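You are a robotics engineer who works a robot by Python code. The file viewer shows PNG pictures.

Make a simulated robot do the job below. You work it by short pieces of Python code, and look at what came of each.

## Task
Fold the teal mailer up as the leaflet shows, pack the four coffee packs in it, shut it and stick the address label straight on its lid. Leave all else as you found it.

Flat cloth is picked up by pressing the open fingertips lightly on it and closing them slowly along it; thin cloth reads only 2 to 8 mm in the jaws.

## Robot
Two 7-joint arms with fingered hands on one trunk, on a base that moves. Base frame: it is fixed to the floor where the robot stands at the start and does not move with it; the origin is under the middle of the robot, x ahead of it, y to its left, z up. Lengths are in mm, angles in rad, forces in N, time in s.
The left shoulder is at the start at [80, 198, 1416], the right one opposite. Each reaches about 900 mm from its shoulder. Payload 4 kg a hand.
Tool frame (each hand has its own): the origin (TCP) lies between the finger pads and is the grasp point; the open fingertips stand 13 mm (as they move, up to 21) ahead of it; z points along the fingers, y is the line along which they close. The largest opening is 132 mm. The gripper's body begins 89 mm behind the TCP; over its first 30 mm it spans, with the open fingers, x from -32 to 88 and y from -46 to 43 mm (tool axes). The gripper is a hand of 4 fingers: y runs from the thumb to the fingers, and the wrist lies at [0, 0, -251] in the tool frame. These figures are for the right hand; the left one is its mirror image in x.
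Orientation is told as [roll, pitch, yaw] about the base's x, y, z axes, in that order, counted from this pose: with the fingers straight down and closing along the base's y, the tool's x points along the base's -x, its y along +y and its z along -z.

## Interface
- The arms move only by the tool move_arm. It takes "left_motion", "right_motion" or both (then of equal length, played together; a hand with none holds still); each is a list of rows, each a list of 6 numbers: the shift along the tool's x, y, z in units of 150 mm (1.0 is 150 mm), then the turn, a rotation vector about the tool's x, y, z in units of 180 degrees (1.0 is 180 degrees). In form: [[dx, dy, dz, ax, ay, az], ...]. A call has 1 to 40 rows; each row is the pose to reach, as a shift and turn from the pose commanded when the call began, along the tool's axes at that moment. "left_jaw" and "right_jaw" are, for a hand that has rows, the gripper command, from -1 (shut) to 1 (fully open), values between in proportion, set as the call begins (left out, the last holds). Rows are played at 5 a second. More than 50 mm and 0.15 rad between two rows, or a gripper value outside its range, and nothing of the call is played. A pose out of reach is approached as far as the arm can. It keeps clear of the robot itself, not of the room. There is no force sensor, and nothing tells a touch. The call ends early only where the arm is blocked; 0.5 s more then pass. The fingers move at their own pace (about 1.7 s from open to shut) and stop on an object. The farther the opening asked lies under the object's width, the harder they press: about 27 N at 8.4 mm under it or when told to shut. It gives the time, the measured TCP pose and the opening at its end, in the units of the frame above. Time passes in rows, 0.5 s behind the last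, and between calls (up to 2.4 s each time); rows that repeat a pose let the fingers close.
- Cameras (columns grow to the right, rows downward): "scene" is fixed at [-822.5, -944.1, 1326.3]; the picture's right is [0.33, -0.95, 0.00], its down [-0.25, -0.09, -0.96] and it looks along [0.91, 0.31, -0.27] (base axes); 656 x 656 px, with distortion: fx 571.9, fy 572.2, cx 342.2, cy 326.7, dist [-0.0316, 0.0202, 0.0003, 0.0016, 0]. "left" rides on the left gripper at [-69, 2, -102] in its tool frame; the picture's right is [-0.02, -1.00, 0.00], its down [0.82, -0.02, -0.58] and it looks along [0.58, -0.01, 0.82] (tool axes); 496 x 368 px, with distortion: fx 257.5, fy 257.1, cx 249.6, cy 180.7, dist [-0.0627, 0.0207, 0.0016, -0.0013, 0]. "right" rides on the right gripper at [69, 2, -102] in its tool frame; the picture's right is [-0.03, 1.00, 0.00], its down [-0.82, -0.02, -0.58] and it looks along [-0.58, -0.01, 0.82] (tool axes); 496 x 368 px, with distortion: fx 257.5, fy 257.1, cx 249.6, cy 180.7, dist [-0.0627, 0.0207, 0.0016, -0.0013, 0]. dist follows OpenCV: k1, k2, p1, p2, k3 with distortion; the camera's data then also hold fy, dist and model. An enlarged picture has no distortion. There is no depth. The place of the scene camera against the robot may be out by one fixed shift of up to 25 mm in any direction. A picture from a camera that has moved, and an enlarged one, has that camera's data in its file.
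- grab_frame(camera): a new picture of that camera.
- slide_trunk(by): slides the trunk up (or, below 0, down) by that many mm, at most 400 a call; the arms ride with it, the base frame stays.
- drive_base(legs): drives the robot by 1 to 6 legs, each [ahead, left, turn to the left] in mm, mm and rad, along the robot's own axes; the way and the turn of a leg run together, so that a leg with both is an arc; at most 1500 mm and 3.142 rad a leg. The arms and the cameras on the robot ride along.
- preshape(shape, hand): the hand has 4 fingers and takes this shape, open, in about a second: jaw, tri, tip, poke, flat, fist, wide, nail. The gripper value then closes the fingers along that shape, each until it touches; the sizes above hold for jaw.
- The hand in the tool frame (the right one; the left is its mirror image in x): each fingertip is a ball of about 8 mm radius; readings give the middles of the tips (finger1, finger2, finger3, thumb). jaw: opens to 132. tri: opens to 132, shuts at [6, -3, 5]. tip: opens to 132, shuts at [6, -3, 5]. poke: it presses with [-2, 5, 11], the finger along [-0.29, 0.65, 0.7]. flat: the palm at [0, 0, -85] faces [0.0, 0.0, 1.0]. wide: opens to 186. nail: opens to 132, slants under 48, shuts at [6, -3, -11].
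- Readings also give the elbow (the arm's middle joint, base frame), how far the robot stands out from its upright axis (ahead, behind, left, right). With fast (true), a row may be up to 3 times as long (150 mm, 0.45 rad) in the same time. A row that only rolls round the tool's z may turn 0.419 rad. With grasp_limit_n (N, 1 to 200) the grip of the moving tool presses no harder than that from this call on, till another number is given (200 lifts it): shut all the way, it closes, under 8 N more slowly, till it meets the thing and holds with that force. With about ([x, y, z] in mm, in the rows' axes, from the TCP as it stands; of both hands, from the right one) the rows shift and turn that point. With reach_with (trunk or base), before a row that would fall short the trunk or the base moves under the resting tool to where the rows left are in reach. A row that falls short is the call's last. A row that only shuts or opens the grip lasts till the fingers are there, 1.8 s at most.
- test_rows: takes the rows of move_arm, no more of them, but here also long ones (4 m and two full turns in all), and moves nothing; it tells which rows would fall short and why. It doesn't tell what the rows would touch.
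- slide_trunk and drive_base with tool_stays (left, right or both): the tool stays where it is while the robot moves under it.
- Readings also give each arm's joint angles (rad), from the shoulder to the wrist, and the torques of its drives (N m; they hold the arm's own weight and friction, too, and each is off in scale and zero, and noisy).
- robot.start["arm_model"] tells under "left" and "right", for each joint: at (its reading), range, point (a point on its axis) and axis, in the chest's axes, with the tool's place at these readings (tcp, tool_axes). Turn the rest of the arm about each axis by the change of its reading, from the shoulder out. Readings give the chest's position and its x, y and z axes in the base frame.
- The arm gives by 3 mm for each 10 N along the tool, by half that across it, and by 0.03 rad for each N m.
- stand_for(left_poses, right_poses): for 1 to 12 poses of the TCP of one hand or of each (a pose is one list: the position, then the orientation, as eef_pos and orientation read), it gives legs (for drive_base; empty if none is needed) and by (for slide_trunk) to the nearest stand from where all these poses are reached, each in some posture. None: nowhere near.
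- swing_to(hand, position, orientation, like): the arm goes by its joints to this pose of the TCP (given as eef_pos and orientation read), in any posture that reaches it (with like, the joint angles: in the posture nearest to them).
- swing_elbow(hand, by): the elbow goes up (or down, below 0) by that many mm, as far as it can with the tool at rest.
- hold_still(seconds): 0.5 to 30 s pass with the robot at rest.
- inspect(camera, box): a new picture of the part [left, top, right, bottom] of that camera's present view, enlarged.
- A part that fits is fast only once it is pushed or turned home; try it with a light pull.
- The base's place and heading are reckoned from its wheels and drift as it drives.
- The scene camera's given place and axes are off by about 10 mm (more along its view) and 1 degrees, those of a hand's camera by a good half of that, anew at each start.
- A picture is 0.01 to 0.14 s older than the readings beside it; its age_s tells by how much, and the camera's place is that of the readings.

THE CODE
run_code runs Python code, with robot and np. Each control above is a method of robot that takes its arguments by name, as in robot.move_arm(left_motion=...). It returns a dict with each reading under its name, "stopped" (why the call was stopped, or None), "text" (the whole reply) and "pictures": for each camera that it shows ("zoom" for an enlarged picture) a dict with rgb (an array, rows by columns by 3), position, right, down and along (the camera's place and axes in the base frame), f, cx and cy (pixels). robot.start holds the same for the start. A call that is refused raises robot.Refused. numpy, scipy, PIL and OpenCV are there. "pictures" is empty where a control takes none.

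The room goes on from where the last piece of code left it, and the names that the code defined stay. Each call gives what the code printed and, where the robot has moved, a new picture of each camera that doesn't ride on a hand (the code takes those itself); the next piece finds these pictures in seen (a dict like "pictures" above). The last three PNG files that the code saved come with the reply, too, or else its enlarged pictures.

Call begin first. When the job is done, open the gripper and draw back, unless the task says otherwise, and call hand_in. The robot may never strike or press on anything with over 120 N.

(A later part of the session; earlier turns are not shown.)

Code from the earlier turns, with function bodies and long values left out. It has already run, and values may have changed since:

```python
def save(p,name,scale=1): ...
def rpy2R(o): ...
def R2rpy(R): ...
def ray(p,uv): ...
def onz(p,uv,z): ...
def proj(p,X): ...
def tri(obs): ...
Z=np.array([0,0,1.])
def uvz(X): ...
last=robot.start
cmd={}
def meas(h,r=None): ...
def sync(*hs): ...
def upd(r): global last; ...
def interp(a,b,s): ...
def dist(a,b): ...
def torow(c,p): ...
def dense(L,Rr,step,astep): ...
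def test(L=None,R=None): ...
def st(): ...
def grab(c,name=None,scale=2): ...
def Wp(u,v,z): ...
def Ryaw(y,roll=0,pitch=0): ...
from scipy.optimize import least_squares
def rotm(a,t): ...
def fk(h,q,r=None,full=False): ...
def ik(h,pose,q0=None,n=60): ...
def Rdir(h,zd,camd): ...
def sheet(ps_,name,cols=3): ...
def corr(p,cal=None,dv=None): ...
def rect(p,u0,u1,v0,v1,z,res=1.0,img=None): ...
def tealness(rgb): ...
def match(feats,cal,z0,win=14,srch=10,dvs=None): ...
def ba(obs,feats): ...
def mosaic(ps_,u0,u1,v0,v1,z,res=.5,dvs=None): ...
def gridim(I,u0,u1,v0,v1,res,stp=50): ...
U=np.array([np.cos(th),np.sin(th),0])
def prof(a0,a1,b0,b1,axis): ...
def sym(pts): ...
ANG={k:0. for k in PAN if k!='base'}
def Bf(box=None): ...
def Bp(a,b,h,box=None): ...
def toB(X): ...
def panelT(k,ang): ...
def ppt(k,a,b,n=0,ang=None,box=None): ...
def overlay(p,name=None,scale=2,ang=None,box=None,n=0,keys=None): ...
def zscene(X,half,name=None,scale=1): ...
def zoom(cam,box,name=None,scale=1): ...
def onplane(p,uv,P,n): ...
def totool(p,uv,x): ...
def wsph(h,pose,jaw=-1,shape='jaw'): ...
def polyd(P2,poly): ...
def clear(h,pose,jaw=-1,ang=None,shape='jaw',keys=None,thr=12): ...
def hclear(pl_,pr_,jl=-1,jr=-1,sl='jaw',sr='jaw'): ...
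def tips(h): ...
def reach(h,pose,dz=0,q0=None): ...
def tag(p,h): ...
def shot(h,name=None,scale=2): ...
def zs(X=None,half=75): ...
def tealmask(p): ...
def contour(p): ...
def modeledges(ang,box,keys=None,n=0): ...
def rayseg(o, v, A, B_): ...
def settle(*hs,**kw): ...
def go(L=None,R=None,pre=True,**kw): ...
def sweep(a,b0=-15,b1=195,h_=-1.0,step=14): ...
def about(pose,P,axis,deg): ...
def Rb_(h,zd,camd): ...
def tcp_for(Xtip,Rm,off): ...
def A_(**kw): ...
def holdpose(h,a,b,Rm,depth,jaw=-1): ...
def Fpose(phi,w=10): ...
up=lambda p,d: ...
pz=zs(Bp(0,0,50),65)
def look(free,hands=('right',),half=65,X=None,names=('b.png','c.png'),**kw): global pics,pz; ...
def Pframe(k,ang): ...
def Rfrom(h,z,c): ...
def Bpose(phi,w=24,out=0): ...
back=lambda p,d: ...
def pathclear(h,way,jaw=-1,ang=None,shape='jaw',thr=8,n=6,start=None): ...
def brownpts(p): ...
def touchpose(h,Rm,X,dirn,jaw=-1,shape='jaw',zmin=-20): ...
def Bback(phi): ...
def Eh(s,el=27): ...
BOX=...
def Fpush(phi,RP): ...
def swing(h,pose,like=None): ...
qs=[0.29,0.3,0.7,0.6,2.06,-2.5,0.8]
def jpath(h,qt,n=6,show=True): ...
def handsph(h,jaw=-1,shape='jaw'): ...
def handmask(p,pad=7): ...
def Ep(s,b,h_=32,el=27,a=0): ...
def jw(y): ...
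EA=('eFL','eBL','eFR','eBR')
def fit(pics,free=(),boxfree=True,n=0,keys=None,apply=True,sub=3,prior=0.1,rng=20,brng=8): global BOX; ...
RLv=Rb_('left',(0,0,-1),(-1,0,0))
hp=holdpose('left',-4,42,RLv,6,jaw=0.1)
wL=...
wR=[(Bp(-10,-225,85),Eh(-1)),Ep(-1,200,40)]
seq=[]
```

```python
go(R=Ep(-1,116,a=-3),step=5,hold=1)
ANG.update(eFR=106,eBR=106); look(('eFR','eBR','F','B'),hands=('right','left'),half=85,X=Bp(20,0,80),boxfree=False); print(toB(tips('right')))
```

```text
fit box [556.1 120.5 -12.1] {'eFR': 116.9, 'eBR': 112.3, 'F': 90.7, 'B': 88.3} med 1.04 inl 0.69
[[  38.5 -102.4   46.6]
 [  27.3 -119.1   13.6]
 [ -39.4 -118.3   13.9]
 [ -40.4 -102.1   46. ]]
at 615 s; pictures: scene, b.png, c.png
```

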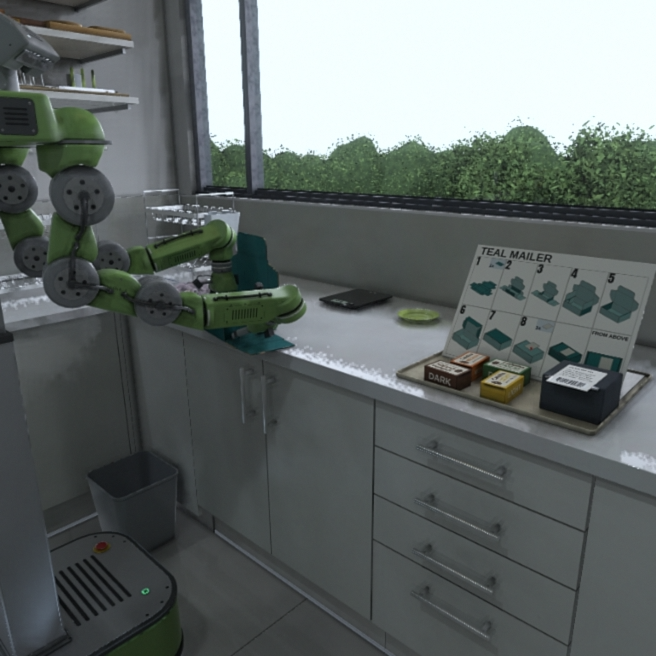

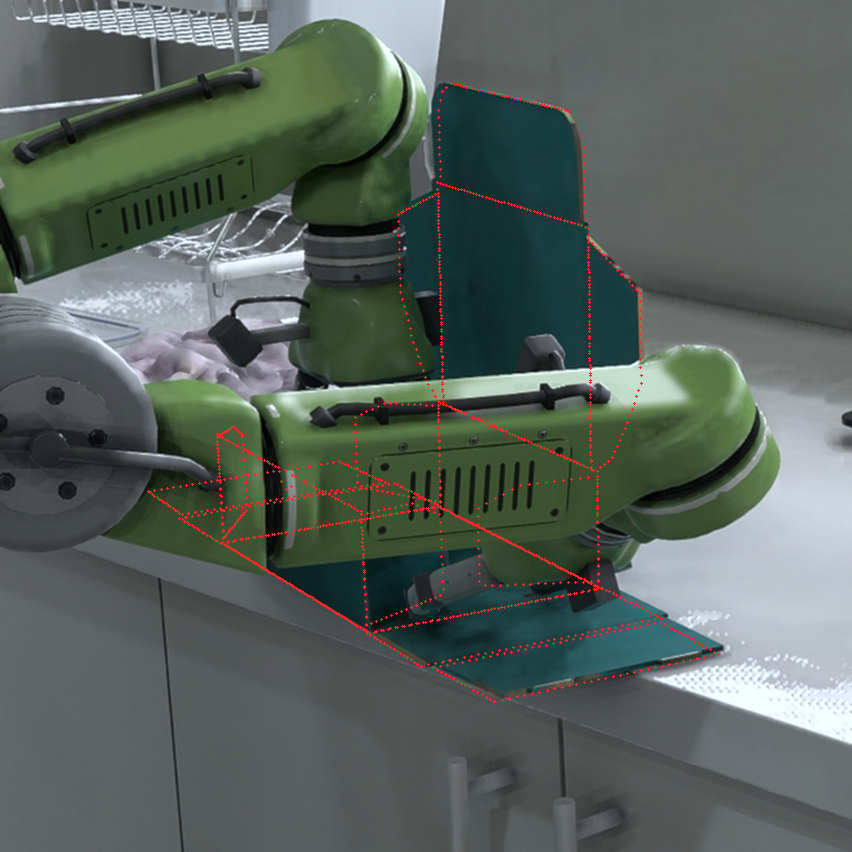

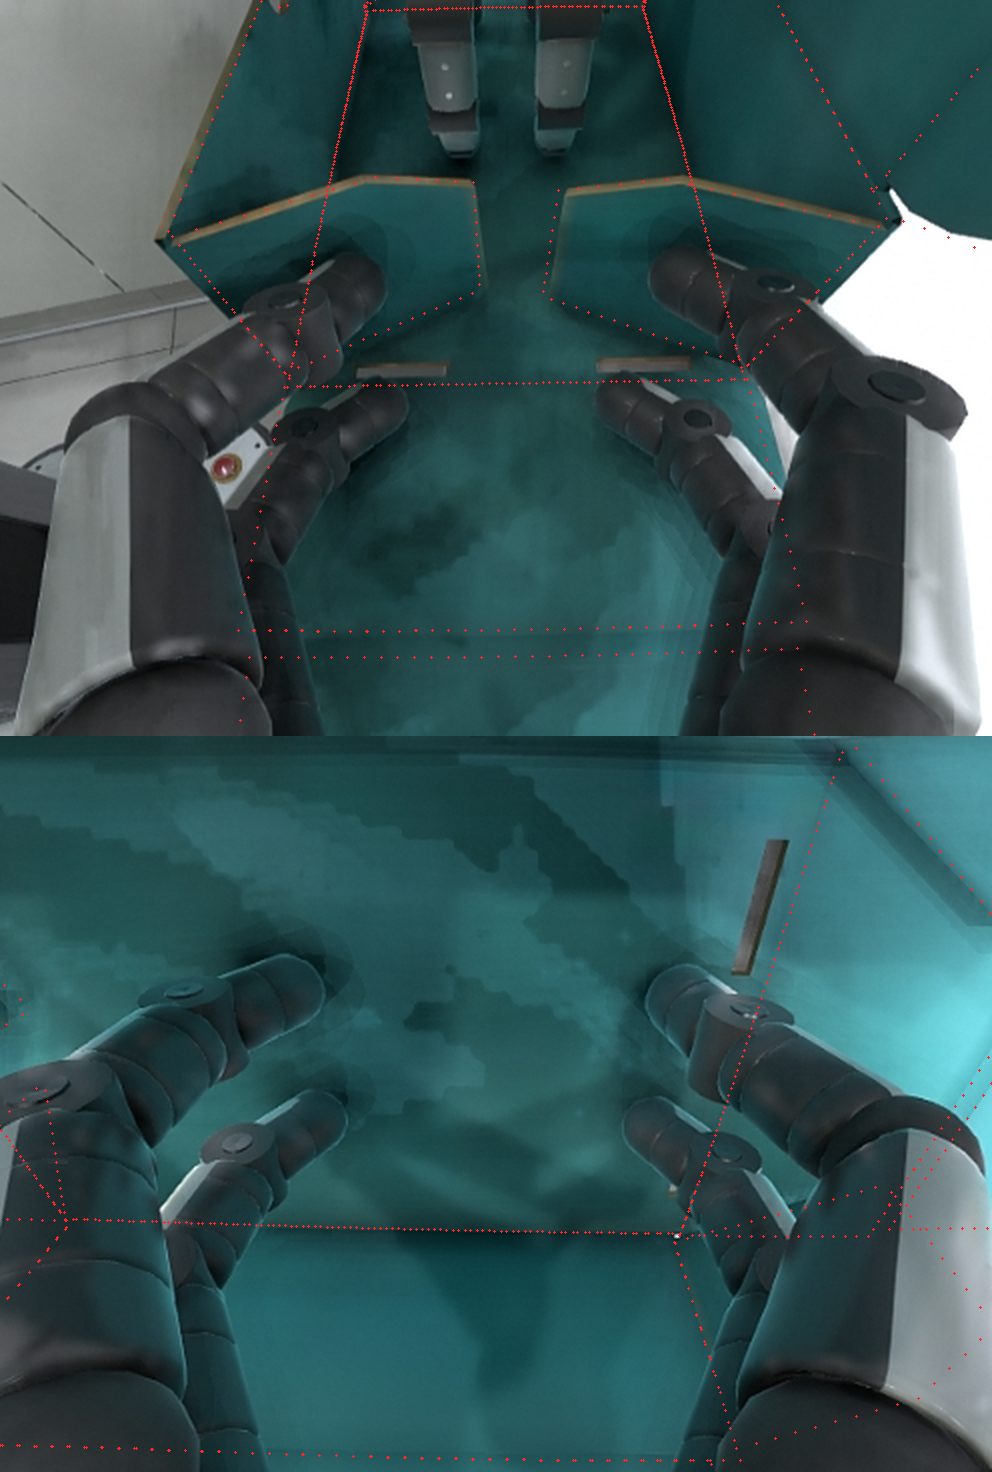

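```python
upd(robot.hold_still(seconds=4))
go(R=[Ep(-1,150,a=-3),Ep(-1,175,45,a=-3)],step=6,hold=2)
ANG.update(eFR=82,eBR=82); look(('eFR','eBR','F','B'),hands=('right',),half=85,X=Bp(20,0,80),boxfree=False)
```

```text
fit box [556.1 120.5 -12.1] {'eFR': 87.7, 'eBR': 83.1, 'F': 87.5, 'B': 84.2} med 0.91 inl 0.72
at 622 s; pictures: scene, b.png, c.png
```

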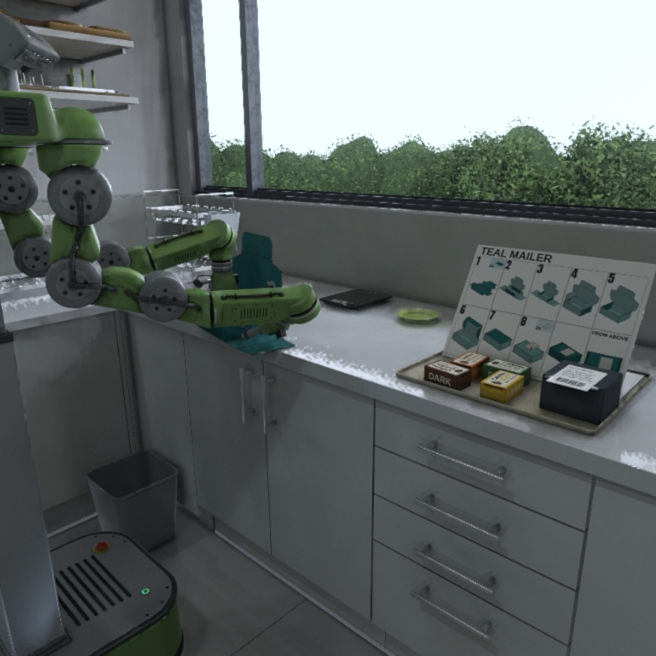

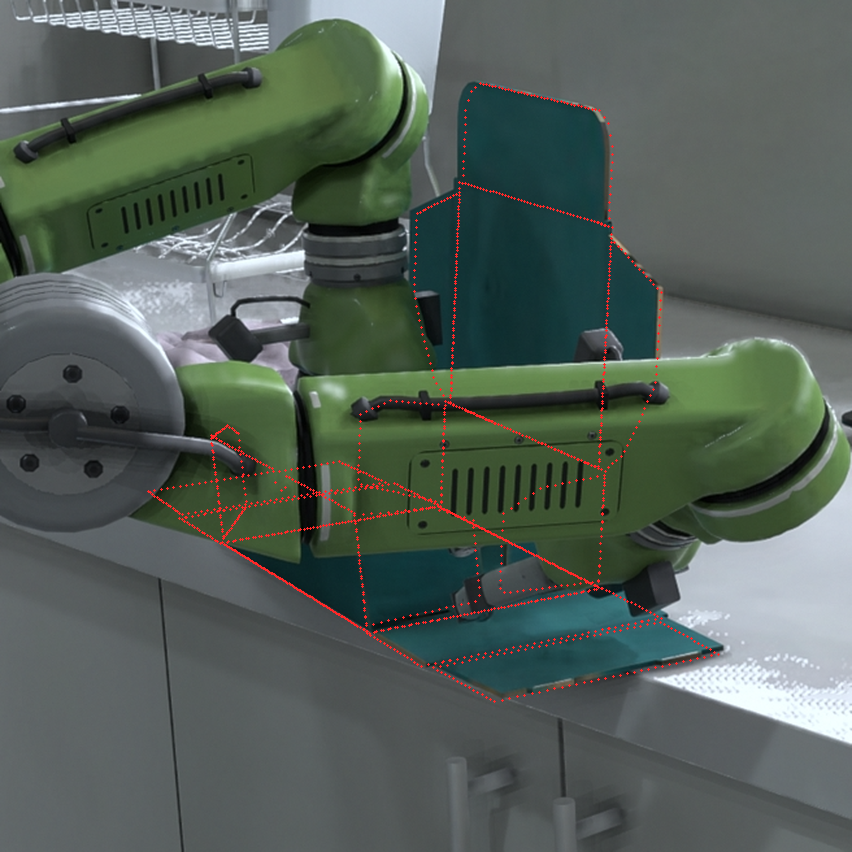

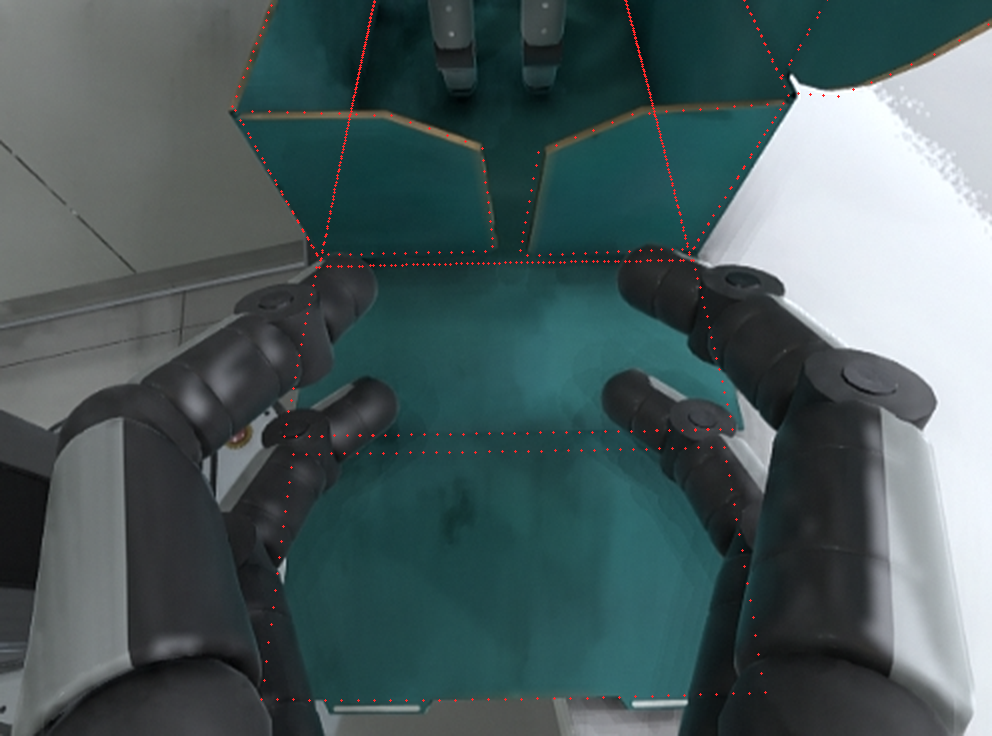

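```python
go(R=(Bp(-10,-215,100),Eh(-1)))
go(L=[up(hp,20),(Bp(-10,42,110),RLv),(Bp(-40,130,135),Rb_('left',(0,-.2,-1),(-1,-.3,0))),(Bp(-40,215,135),Rb_('left',(0,-.5,-1),(0,-1,0)))],step=25); sync()
cz=last['chest position'][2]
for chest in (1200,1240,1280):
    o=[]
    for (b,hh,el) in ((200,60,27),(150,32,27),(115,32,27),(200,60,38),(150,36,38)):
        q,e,a=ik('left',(Bp(0,b,hh)-Z*(chest-cz),Eh(1,el)),qs); o.append((round(e),round(q[5],2).item()))
    print(chest,o)
RRv=Rb_('right',(0,0,-1),(-1,0,0)); hpR=holdpose('right',-4,-20,RRv,6,jaw=0.1); print(clear('right',hpR,.1,thr=20))
wR=[(Bp(-40,-190,135),Rb_('right',(0,.5,-1),(0,1,0))),(Bp(-40,-110,135),Rb_('right',(0,.2,-1),(-1,.3,0))),(Bp(-10,-20,110),RRv),up(hpR,18)]; pathclear('right',wR,.5); print(test(R=wR))
```

```text
1200 [(0, -2.8), (0, -2.67), (0, -2.61), (0, -2.83), (0, -2.7)]
1240 [(0, -2.67), (0, -2.55), (0, -2.51), (0, -2.7), (0, -2.58)]
1280 [(1, -2.45), (0, -2.41), (0, -2.4), (0, -2.56), (0, -2.46)]
{'base': -6.0, 'counter': -3.0}
right hand would fall short: row 2 (row 2: joint 3, 6 at its end (1 is at the shoulder); short by 67.0 mm and 1.134 rad; another posture of the arm reaches the last pose; with reach_with the robot looks for a place from which the rows are in reach)
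right fingertips at the last pose, as now bent (base frame): [[550.0, -76.0, 873.0], [579.0, -97.0, 872.0], [538.0, -156.0, 873.0], [509.0, -135.0, 873.0]]
at 628 s; pictures: scene
```

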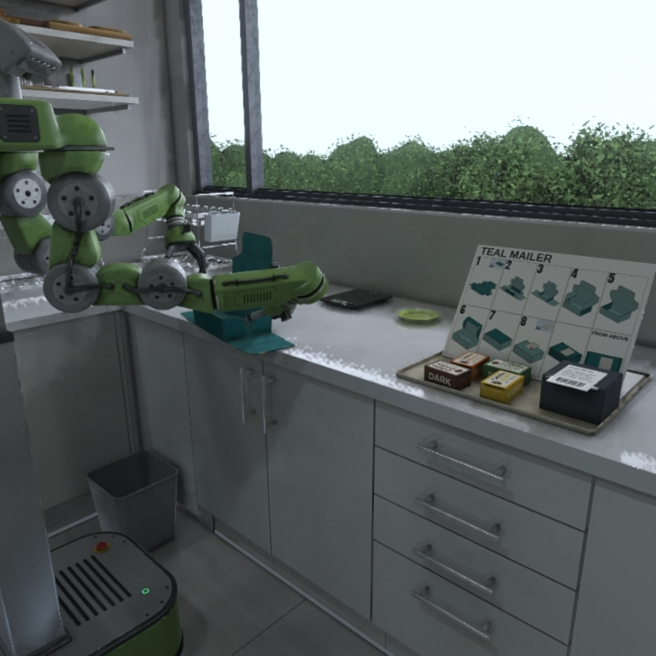

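```python
def trunk(z):
    upd(robot.slide_trunk(by=float(z-last['chest position'][2]),tool_stays='both'))
def gotry(h,way,**kw):
    return go(**{('L' if h=='left' else 'R'):way},**kw)
upd(robot.preshape(shape='jaw',hand='right'))
trunk(1315); sync()
wR=[(Bp(-15,-190,125),Rb_('right',(0.1,.6,-1),(0,1,0))),(Bp(-15,-100,120),Rb_('right',(0.1,.2,-1),(-1,.3,0))),(Bp(-10,-20,105),RRv),up(hpR,18)]; pathclear('right',wR,.5)
go(R=wR,rj=0.1)
trunk(1255); sync()
settle('right'); go(R=hpR,step=5,hold=1)
upd(robot.preshape(shape='wide',hand='left')); sync('left')
wL=[(Bp(-10,215,100),Eh(1)),Ep(1,195,40)]; pathclear('left',wL+[Ep(1,146)],1,shape='wide'); go(L=wL)
look(EA+('F','B'),hands=('left',),half=85,X=Bp(20,0,80)); st()
```

```text
fit box [559.1 119.3 -11.9] {'eFL': 32.2, 'eBL': 25.6, 'eFR': 83.0, 'eBR': 84.0, 'F': 85.8, 'B': 85.5} med 0.95 inl 0.79
left uvz [599.1 309.4 891.7] err [ 2.  -1.7  0.5] aerr 0.001 grip 185.8 q [0.36, 0.96, 0.24, 0.11, 1.9, -2.48, 0.46]
right uvz [547.3  99.5 867.4] err [-0.7 -2.3  7.7] aerr 0.008 grip 72.7 q [-0.36, 0.13, 1.15, 0.6, 0.91, -2.39, -0.11]
t 642.7 base [49.9, 120.2, -0.413] chest [54.3, 120.2, 1242.0]
at 643 s; pictures: scene, b.png, c.png
```

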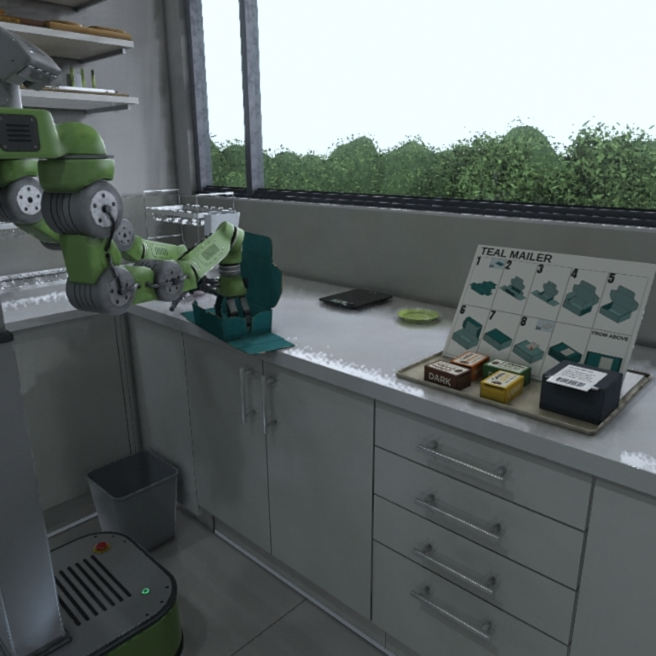

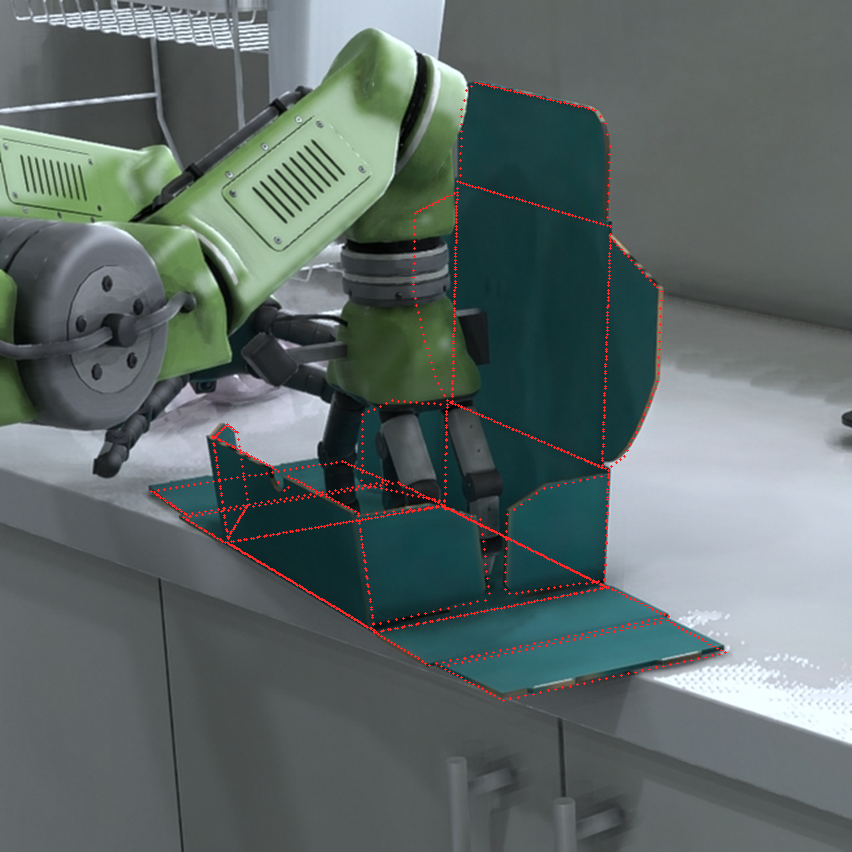

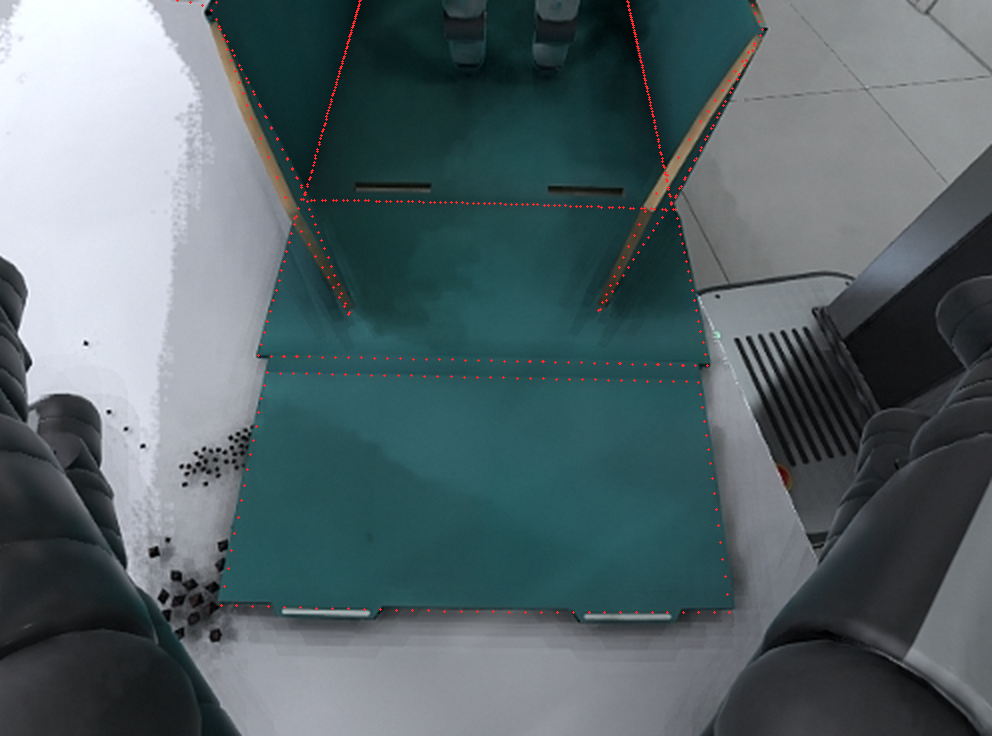

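```python
go(L=Ep(1,148),step=12); seq=[]
for y,b in ((72,152),(58,152),(44,146),(32,138)):
    go(L=Ep(1,b),lj=jw(y),hold=2,grasp_limit_n=30); seq.append(shot('left'))
print(toB(tips('left')))
go(L=Ep(1,119),step=5,hold=1); print(toB(tips('left')))
ANG.update(eFL=104,eBL=104); look(('eFL','eBL','F','B'),hands=('left',),half=85,X=Bp(20,0,80),boxfree=False,names=None)
sheet(seq+[overlay(pics[0],None,1)],'a.png')
```

```text
[[ 21.2 125.3  47.1]
 [ 15.9 141.6  15.2]
 [-17.6 141.5  14.9]
 [-22.3 123.7  47.5]]
[[ 28.6 104.5  44.6]
 [ 28.4 121.   12.5]
 [-31.4 121.4  13.6]
 [-32.  104.4  45.7]]
fit box [559.1 119.3 -11.9] {'eFL': 110.3, 'eBL': 108.2, 'F': 89.1, 'B': 88.4} med 0.90 inl 0.82
at 651 s; pictures: scene, a.png
```

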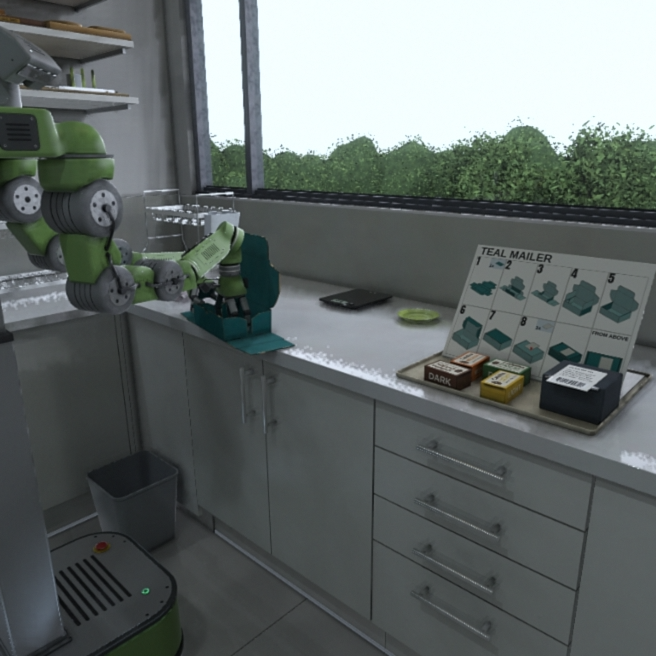

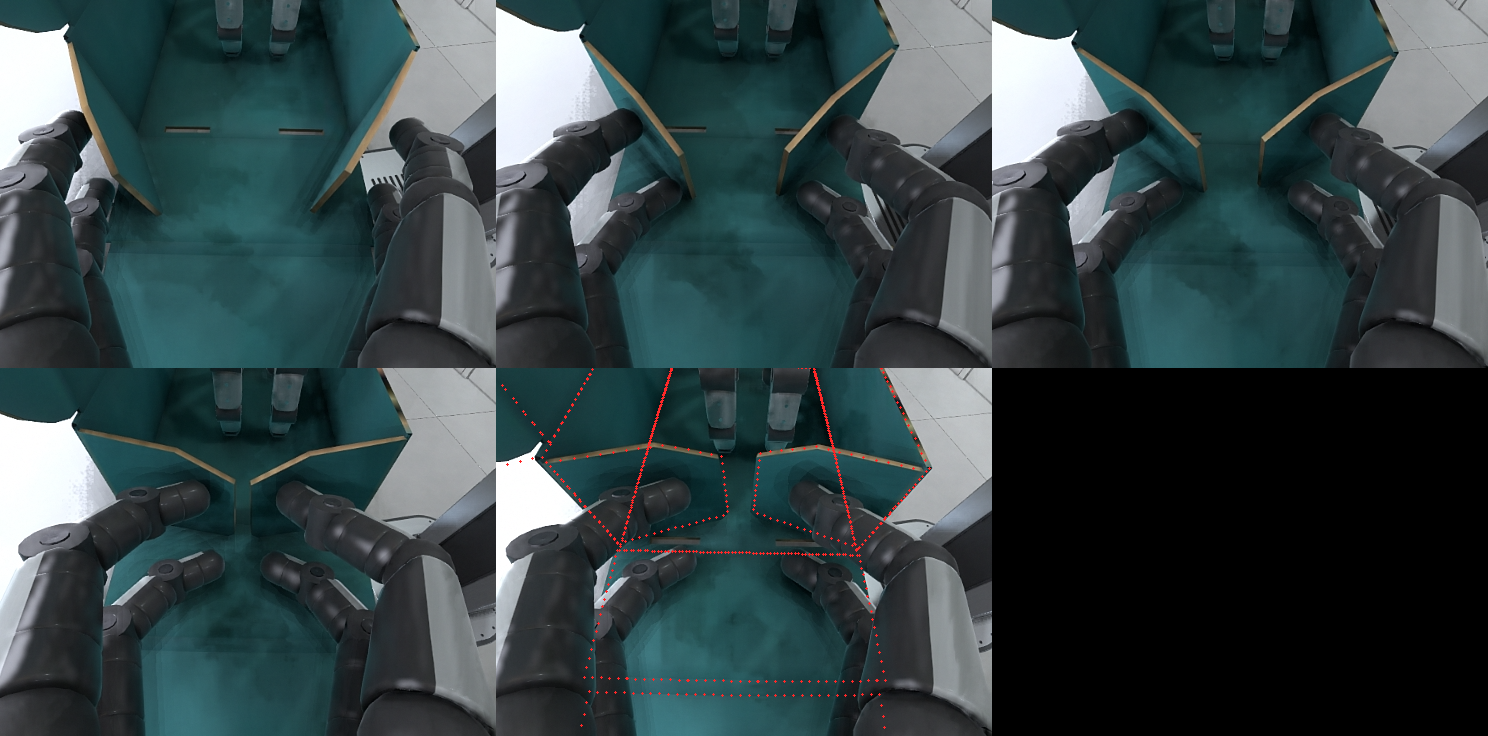

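```python
upd(robot.hold_still(seconds=7))
go(L=[Ep(1,150),Ep(1,180,50)],step=6,hold=2)
ANG.update(eFL=83,eBL=83); look(EA+('F','B'),hands=('left',),half=85,X=Bp(20,0,80))
```

```text
fit box [559.2 119.1 -11.8] {'eFL': 84.3, 'eBL': 84.1, 'eFR': 83.8, 'eBR': 83.9, 'F': 87.0, 'B': 87.5} med 0.85 inl 0.82
at 661 s; pictures: scene, b.png, c.png
```

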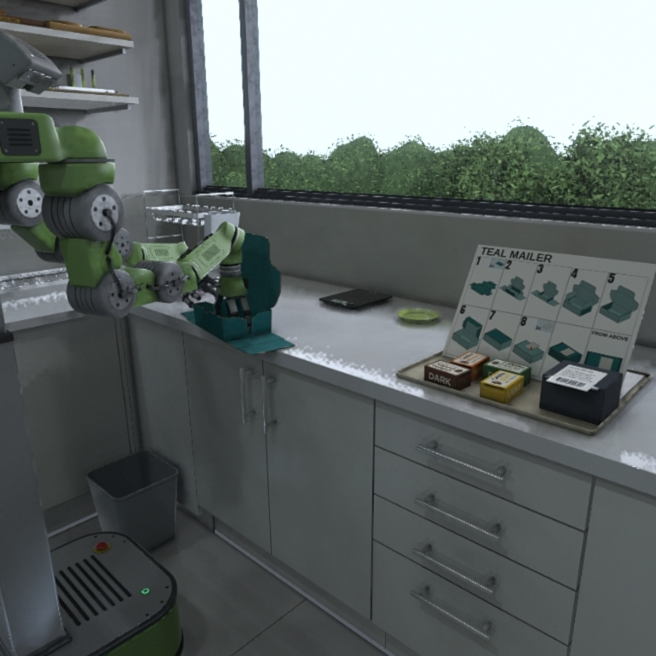

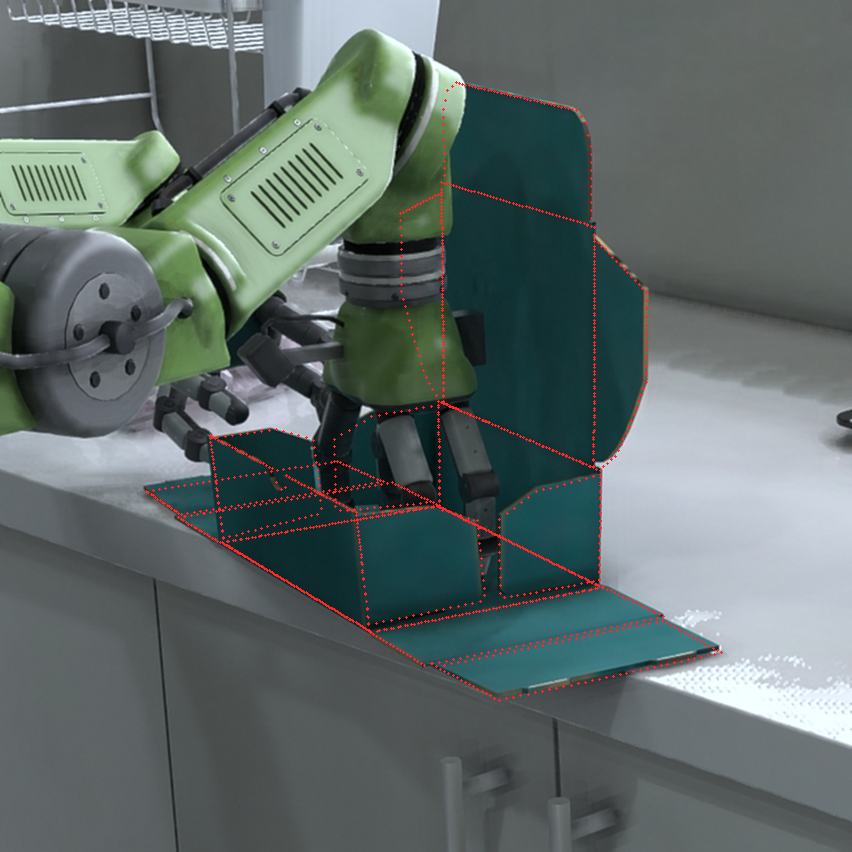

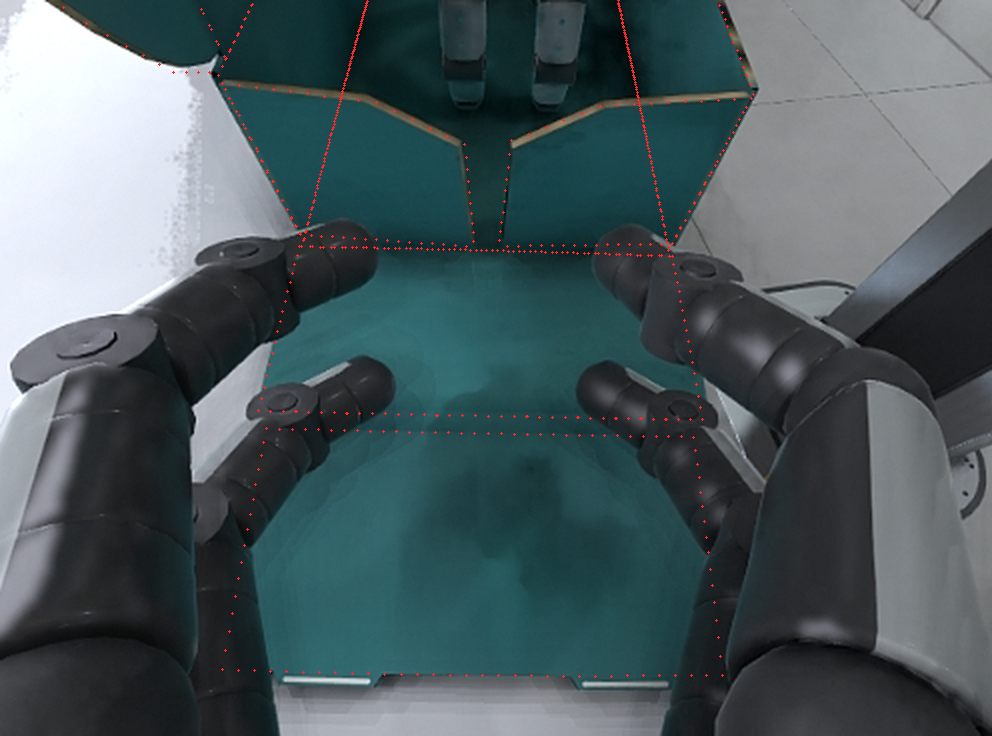

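```python
go(L=(Bp(-20,230,110),Eh(1)))
upd(robot.preshape(shape='jaw',hand='left'))
go(R=[up(hpR,20),(Bp(-10,-20,105),RRv)],step=25); trunk(1305); sync()
RPn=Rb_('right',(0.08,0,-1),(0,1,0))
wR=[(Bp(-50,-30,110),Rb_('right',(0.08,0,-1),(-1,1,0))),(Bp(-78,-35,105),RPn)]; go(R=wR,rj=-0.5)
settle('right'); look(('F','B'),hands=('right',),half=85,X=Bp(20,0,80),names=None)
pin=(ppt('F',-122,-35,0)-RPn[:,2]*5,RPn); pathclear('right',[pin],-.5)
go(R=pin,step=12); go(rj=-1,grasp_limit_n=10); print(last['right_grip_width'],toB(tips('right')))
look(('F','B'),hands=('right',),half=85,X=Bp(20,0,80))
```

```text
Traceback (most recent call last):
  File "code80", line 2, in <module>
    go(L=(Bp(-20,230,110),Eh(1)))
    ~~^^^^^^^^^^^^^^^^^^^^^^^^^^^
  File "code29", line 9, in go
    if 'every row is in reach' not in t: raise RuntimeError('PRETEST '+' | '.join(l for l in t.split('\n') if 'fingertips' not in l))
                                         ^^^^^^^^^^^^^^^^^^^^^^^^^^^^^^^^^^^^^^^^^^^^^^^^^^^^^^^^^^^^^^^^^^^^^^^^^^^^^^^^^^^^^^^^^^^^
RuntimeError: PRETEST left hand would fall short: row 1 (row 1: joint 4, 6 at its end (1 is at the shoulder); short by 4.0 mm and 0.0 rad; the last pose is in reach with the trunk moved by 50.0 mm; with reach_with the robot looks for a place from which the rows are in reach)
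at 661 s; pictures: scene
```

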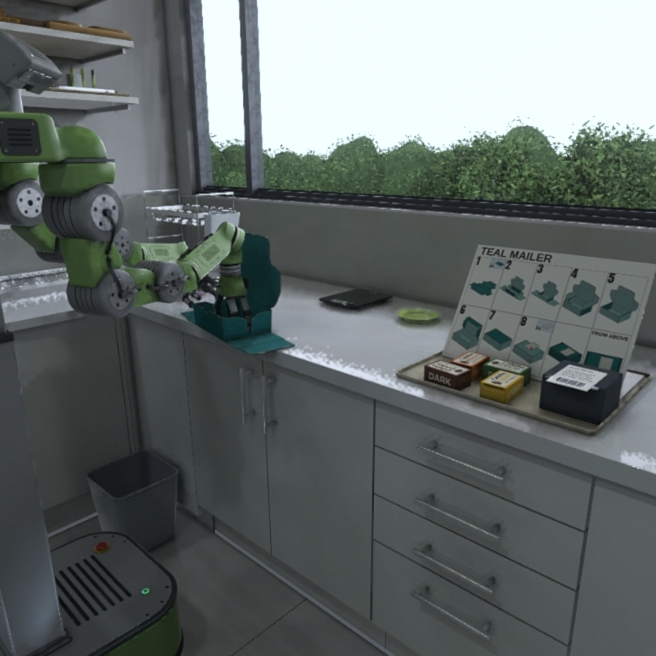

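```python
go(L=(Wp(530,350,945),Rdir('left',(0.15,-0.85,-.5),(0,0,1))))
upd(robot.preshape(shape='jaw',hand='left'))
trunk(1305); sync('left')
go(R=[up(hpR,20),(Bp(-10,-20,105),RRv)],step=25); sync()
RPn=Rb_('right',(0.08,0,-1),(0,1,0))
wR=[(Bp(-50,-30,110),Rb_('right',(0.08,0,-1),(-1,1,0))),(Bp(-78,-35,105),RPn)]; go(R=wR,rj=-0.5)
settle('right'); look(('F','B'),hands=('right',),half=85,X=Bp(20,0,80),names=None)
pin=(ppt('F',-122,-35,0)-RPn[:,2]*5,RPn); pathclear('right',[pin],-.5)
go(R=pin,step=12); go(rj=-1,grasp_limit_n=10); print(last['right_grip_width'],toB(tips('right')))
look(('F','B'),hands=('right',),half=85,X=Bp(20,0,80))
```

```text
fit box [561.6 123.7 -11.4] {'F': 89.4, 'B': 87.3} med 0.73 inl 0.83
0.0 [[-61.7 -16.7  50. ]
 [-60.5 -53.3  51.4]
 [-76.9 -53.8  49.1]
 [-76.6 -17.   49. ]]
fit box [564.3 120.9 -11.2] {'F': 87.9, 'B': 87.0} med 0.69 inl 0.87
at 674 s; pictures: scene, b.png, c.png
```

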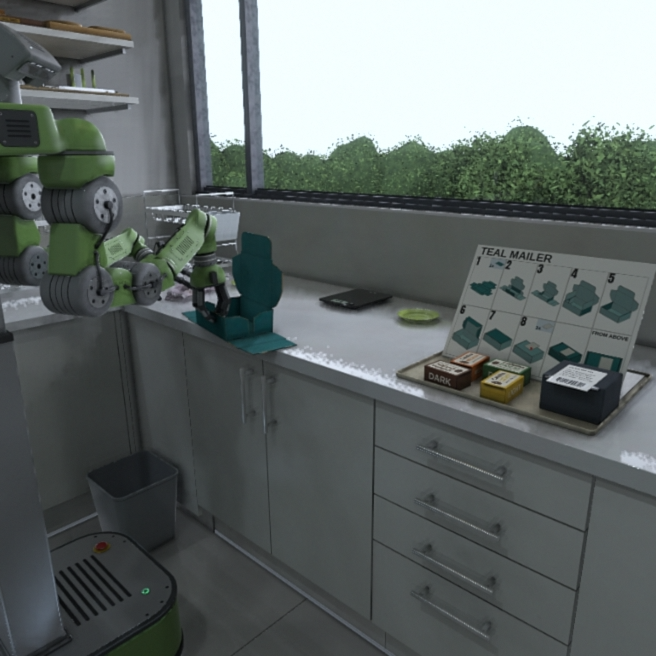

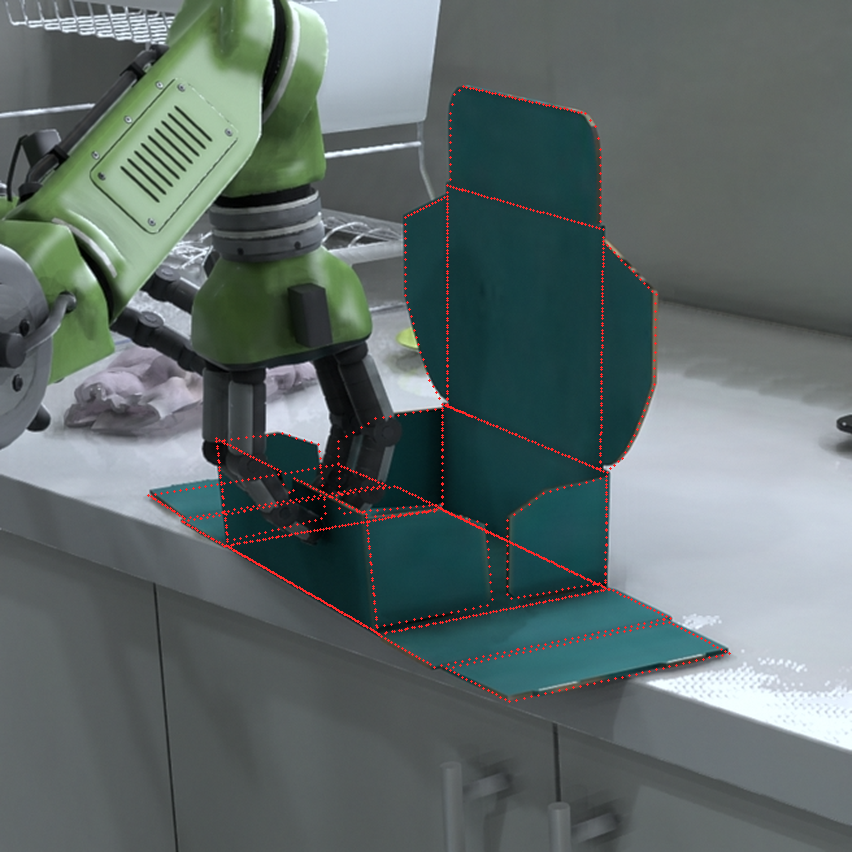

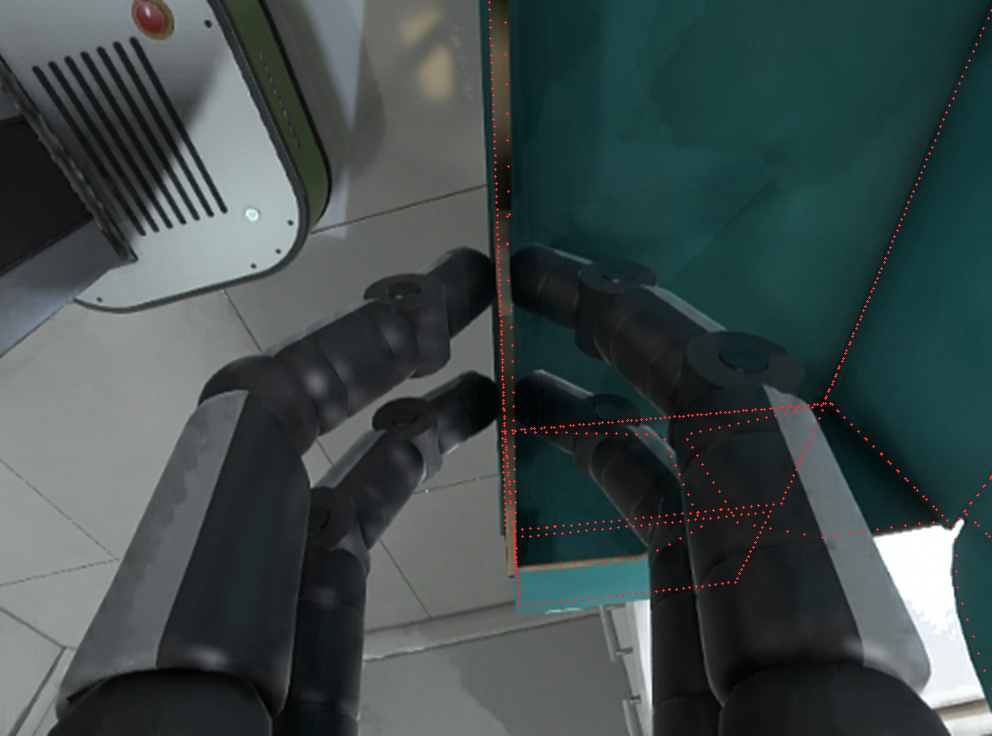

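```python
def movebox(h,target,n=6,**kw):
    global BOX
    o0,R0_=Bf(); p=cmd[h]; lp=R0_.T@(p[0]-o0); lR=R0_.T@p[1]; way=[]
    for s in np.linspace(0,1,n+1)[1:]:
        o,Rb=Bf(BOX+(np.array(target)-BOX)*s); way.append((o+Rb@lp,Rb@lR))
    gotry(h,way,**kw); BOX=np.array(target,float)
movebox('right',[554,130,0],step=8,astep=0.04)
go(rj=-0.5,hold=2); go(R=up(cmd['right'],60),step=15); sync()
look(EA+('F','B'),hands=('right','left'),half=85,X=Bp(20,0,80))
RRv=Rb_('right',(0,0,-1),(-1,0,0)); hpR=holdpose('right',0,-35,RRv,6,jaw=-0.1); print(clear('right',hpR,-.1,thr=20))
wR=[(Bp(-50,-30,115),Rb_('right',(0.08,0,-1),(-1,1,0))),(Bp(-10,-35,105),RRv),up(hpR,18)]; pathclear('right',wR,-.1)
go(R=wR,rj=-0.1); settle('right'); go(R=hpR,step=5,hold=1); st()
```

```text
fit box [554.1 128.4  -0.4] {'eFL': 83.5, 'eBL': 81.1, 'eFR': 90.0, 'eBR': 83.9, 'F': 89.5, 'B': 87.2} med 0.71 inl 0.82
{'base': -6.0, 'eFR': 10.0, 'eBR': 15.8, 'counter': -3.0}
left uvz [528.1 349.3 944.9] err [-1.7  1.6  2. ] aerr 0.003 grip 131.0 q [0.54, -0.04, 1.23, 0.5, 2.05, -2.51, 0.92]
right uvz [551.1  94.9 866.8] err [-2.9  1.4  7.1] aerr 0.012 grip 59.3 q [-0.34, 0.14, 1.04, 0.66, 0.85, -2.31, -0.39]
t 684.6 base [49.8, 120.2, -0.411] chest [51.8, 120.7, 1266.9]
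at 685 s; pictures: scene, b.png, c.png
```

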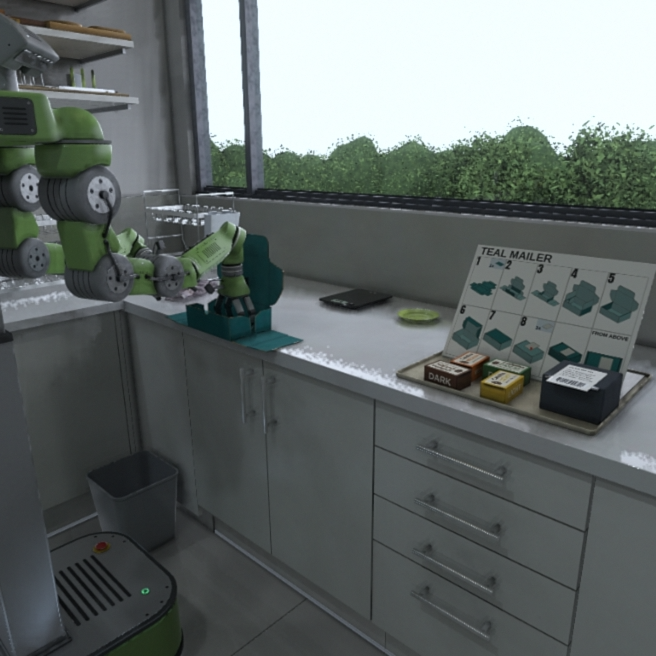

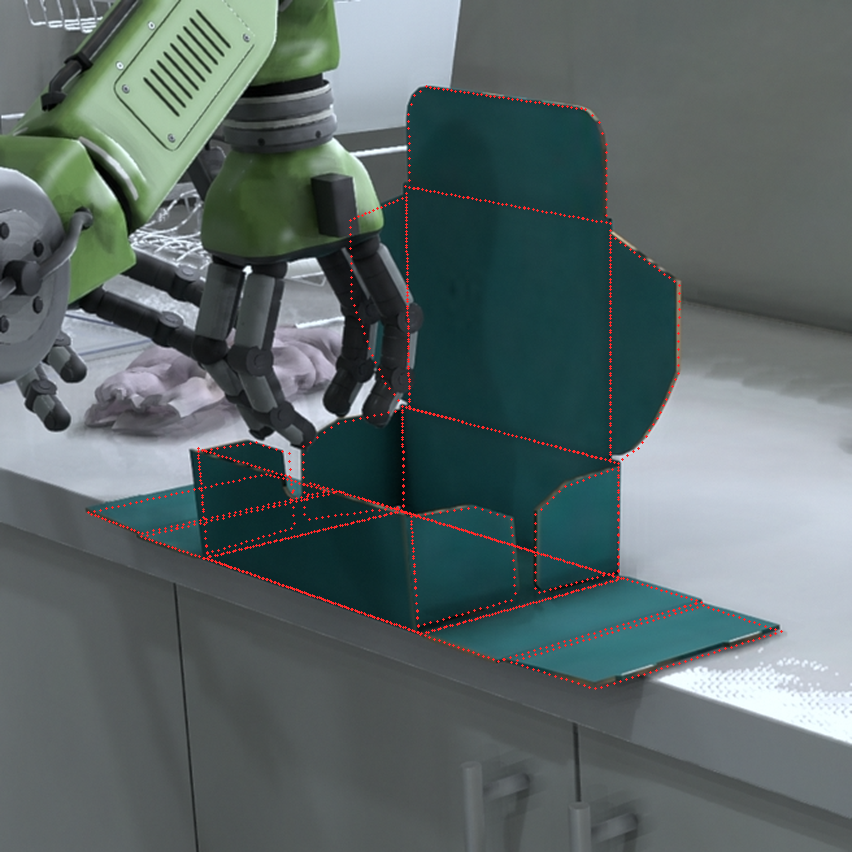

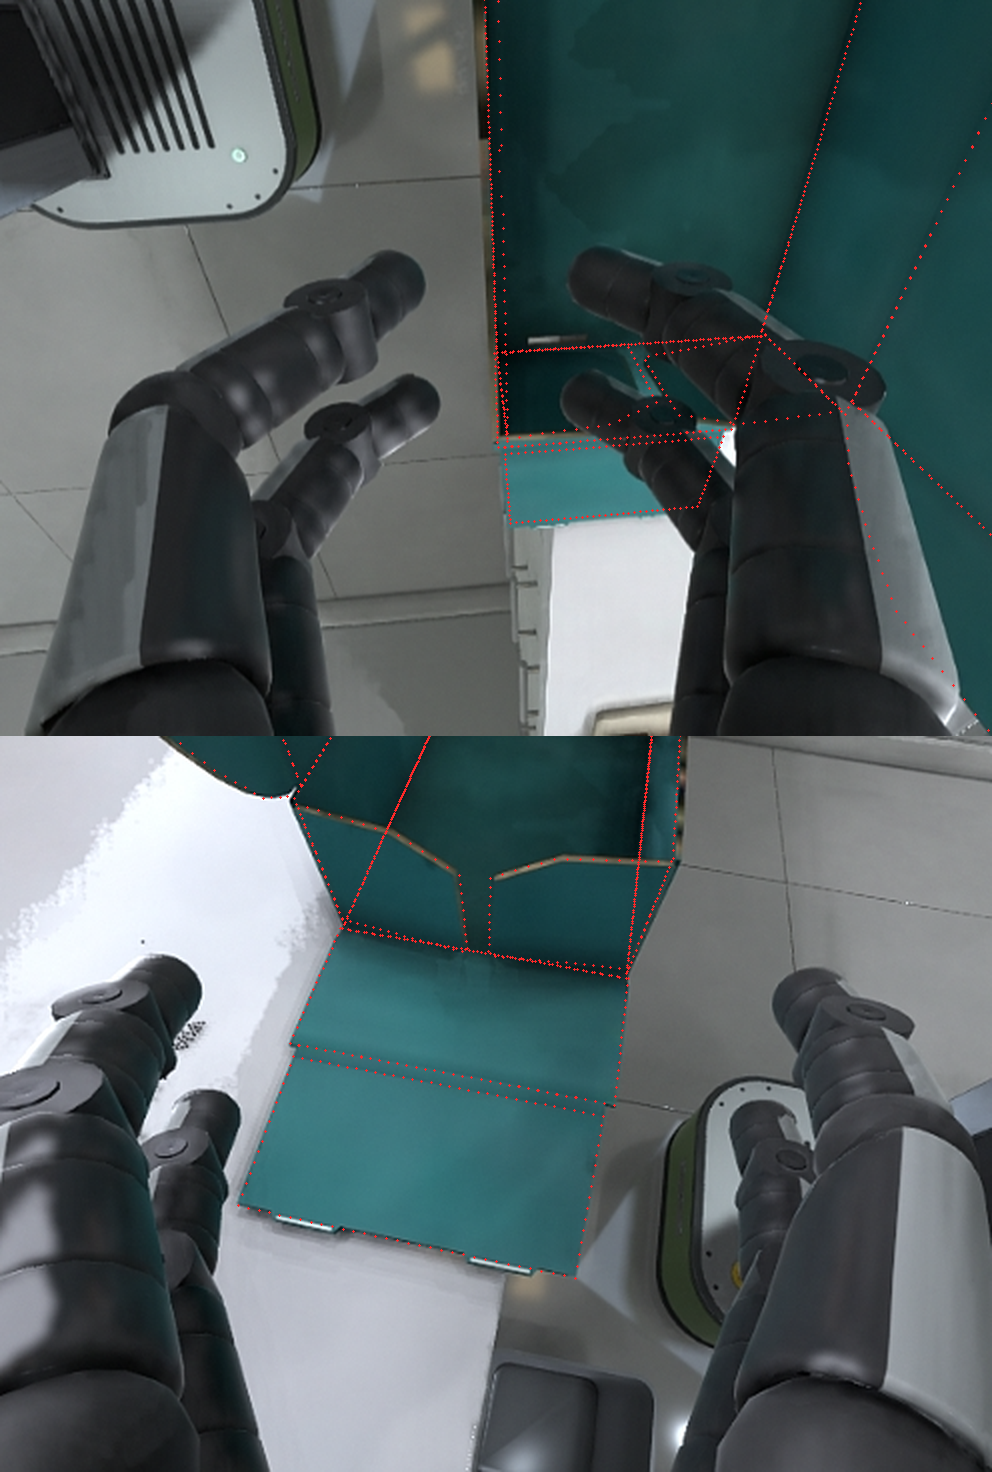

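```python
def side(s): return ('left','L') if s>0 else ('right','R')
def Spush(s,phi,gap=0,da=0):
    h,n=side(s); ang=A_(**{'S'+n:phi}); f=lambda a,b: np.interp(phi,[30,80],[a,b])
    Rm=Rb_(h,(f(.85,.6),-s*f(.5,.8),f(-.12,-.2)),(0,0,1))
    return touchpose(h,Rm,ppt('S'+n,f(-55,-45)+da,s*f(168,161),-1.5-gap,ang),Pframe('S'+n,ang)[:,2],zmin=0)
for phi in (-8,0,15,30,45,60,75,90): print(phi,clear('left',Spush(1,phi),-1,A_(SL=max(phi,0)),thr=10))
p0=Spush(1,-10); wL=[(Bp(-130,230,70),Rb_('left',(.6,-.7,-.4),(0,0,1))),(p0[0]-U*55,p0[1]),p0]; pathclear('left',wL)
print(test(L=wL+[Spush(1,p) for p in range(0,91,10)]))
```

```text
-8 {'SL': 6.3, 'TL': 5.3, 'IL': 2.6, 'counter': 7.6}
0 {'SL': -2.3, 'TL': -0.9, 'IL': -6.8, 'counter': 1.8}
15 {'SL': -4.2, 'TL': 2.7, 'IL': 4.6, 'counter': -0.3}
30 {'SL': -5.0, 'TL': 1.8, 'IL': 7.0, 'counter': -0.3}
45 {'SL': -4.5, 'TL': 1.1, 'IL': 6.2, 'counter': -4.8}
60 {'SL': -3.2, 'TL': 1.9, 'IL': 6.5, 'counter': 0.9}
75 {'SL': -1.6, 'TL': 4.2, 'IL': 8.8, 'counter': 7.3}
90 {'F': 5.1, 'eFL': -0.4, 'SL': -0.5, 'TL': 5.3}
  seg 2 {'TL': 7.2, 'IL': 4.6, 'counter': 7.6}
left hand would fall short: row 2, 3 (row 2: the arm would meet the robot's body; short by 44.0 mm and 0.14 rad; another posture of the arm reaches the last pose; with reach_with the robot looks for a place from which the rows are in reach)
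left fingertips at the last pose, as now bent (base frame): [[645.0, 49.0, 905.0], [644.0, 55.0, 869.0], [501.0, 20.0, 869.0], [502.0, 14.0, 906.0]]
at 685 s; pictures: scene
```

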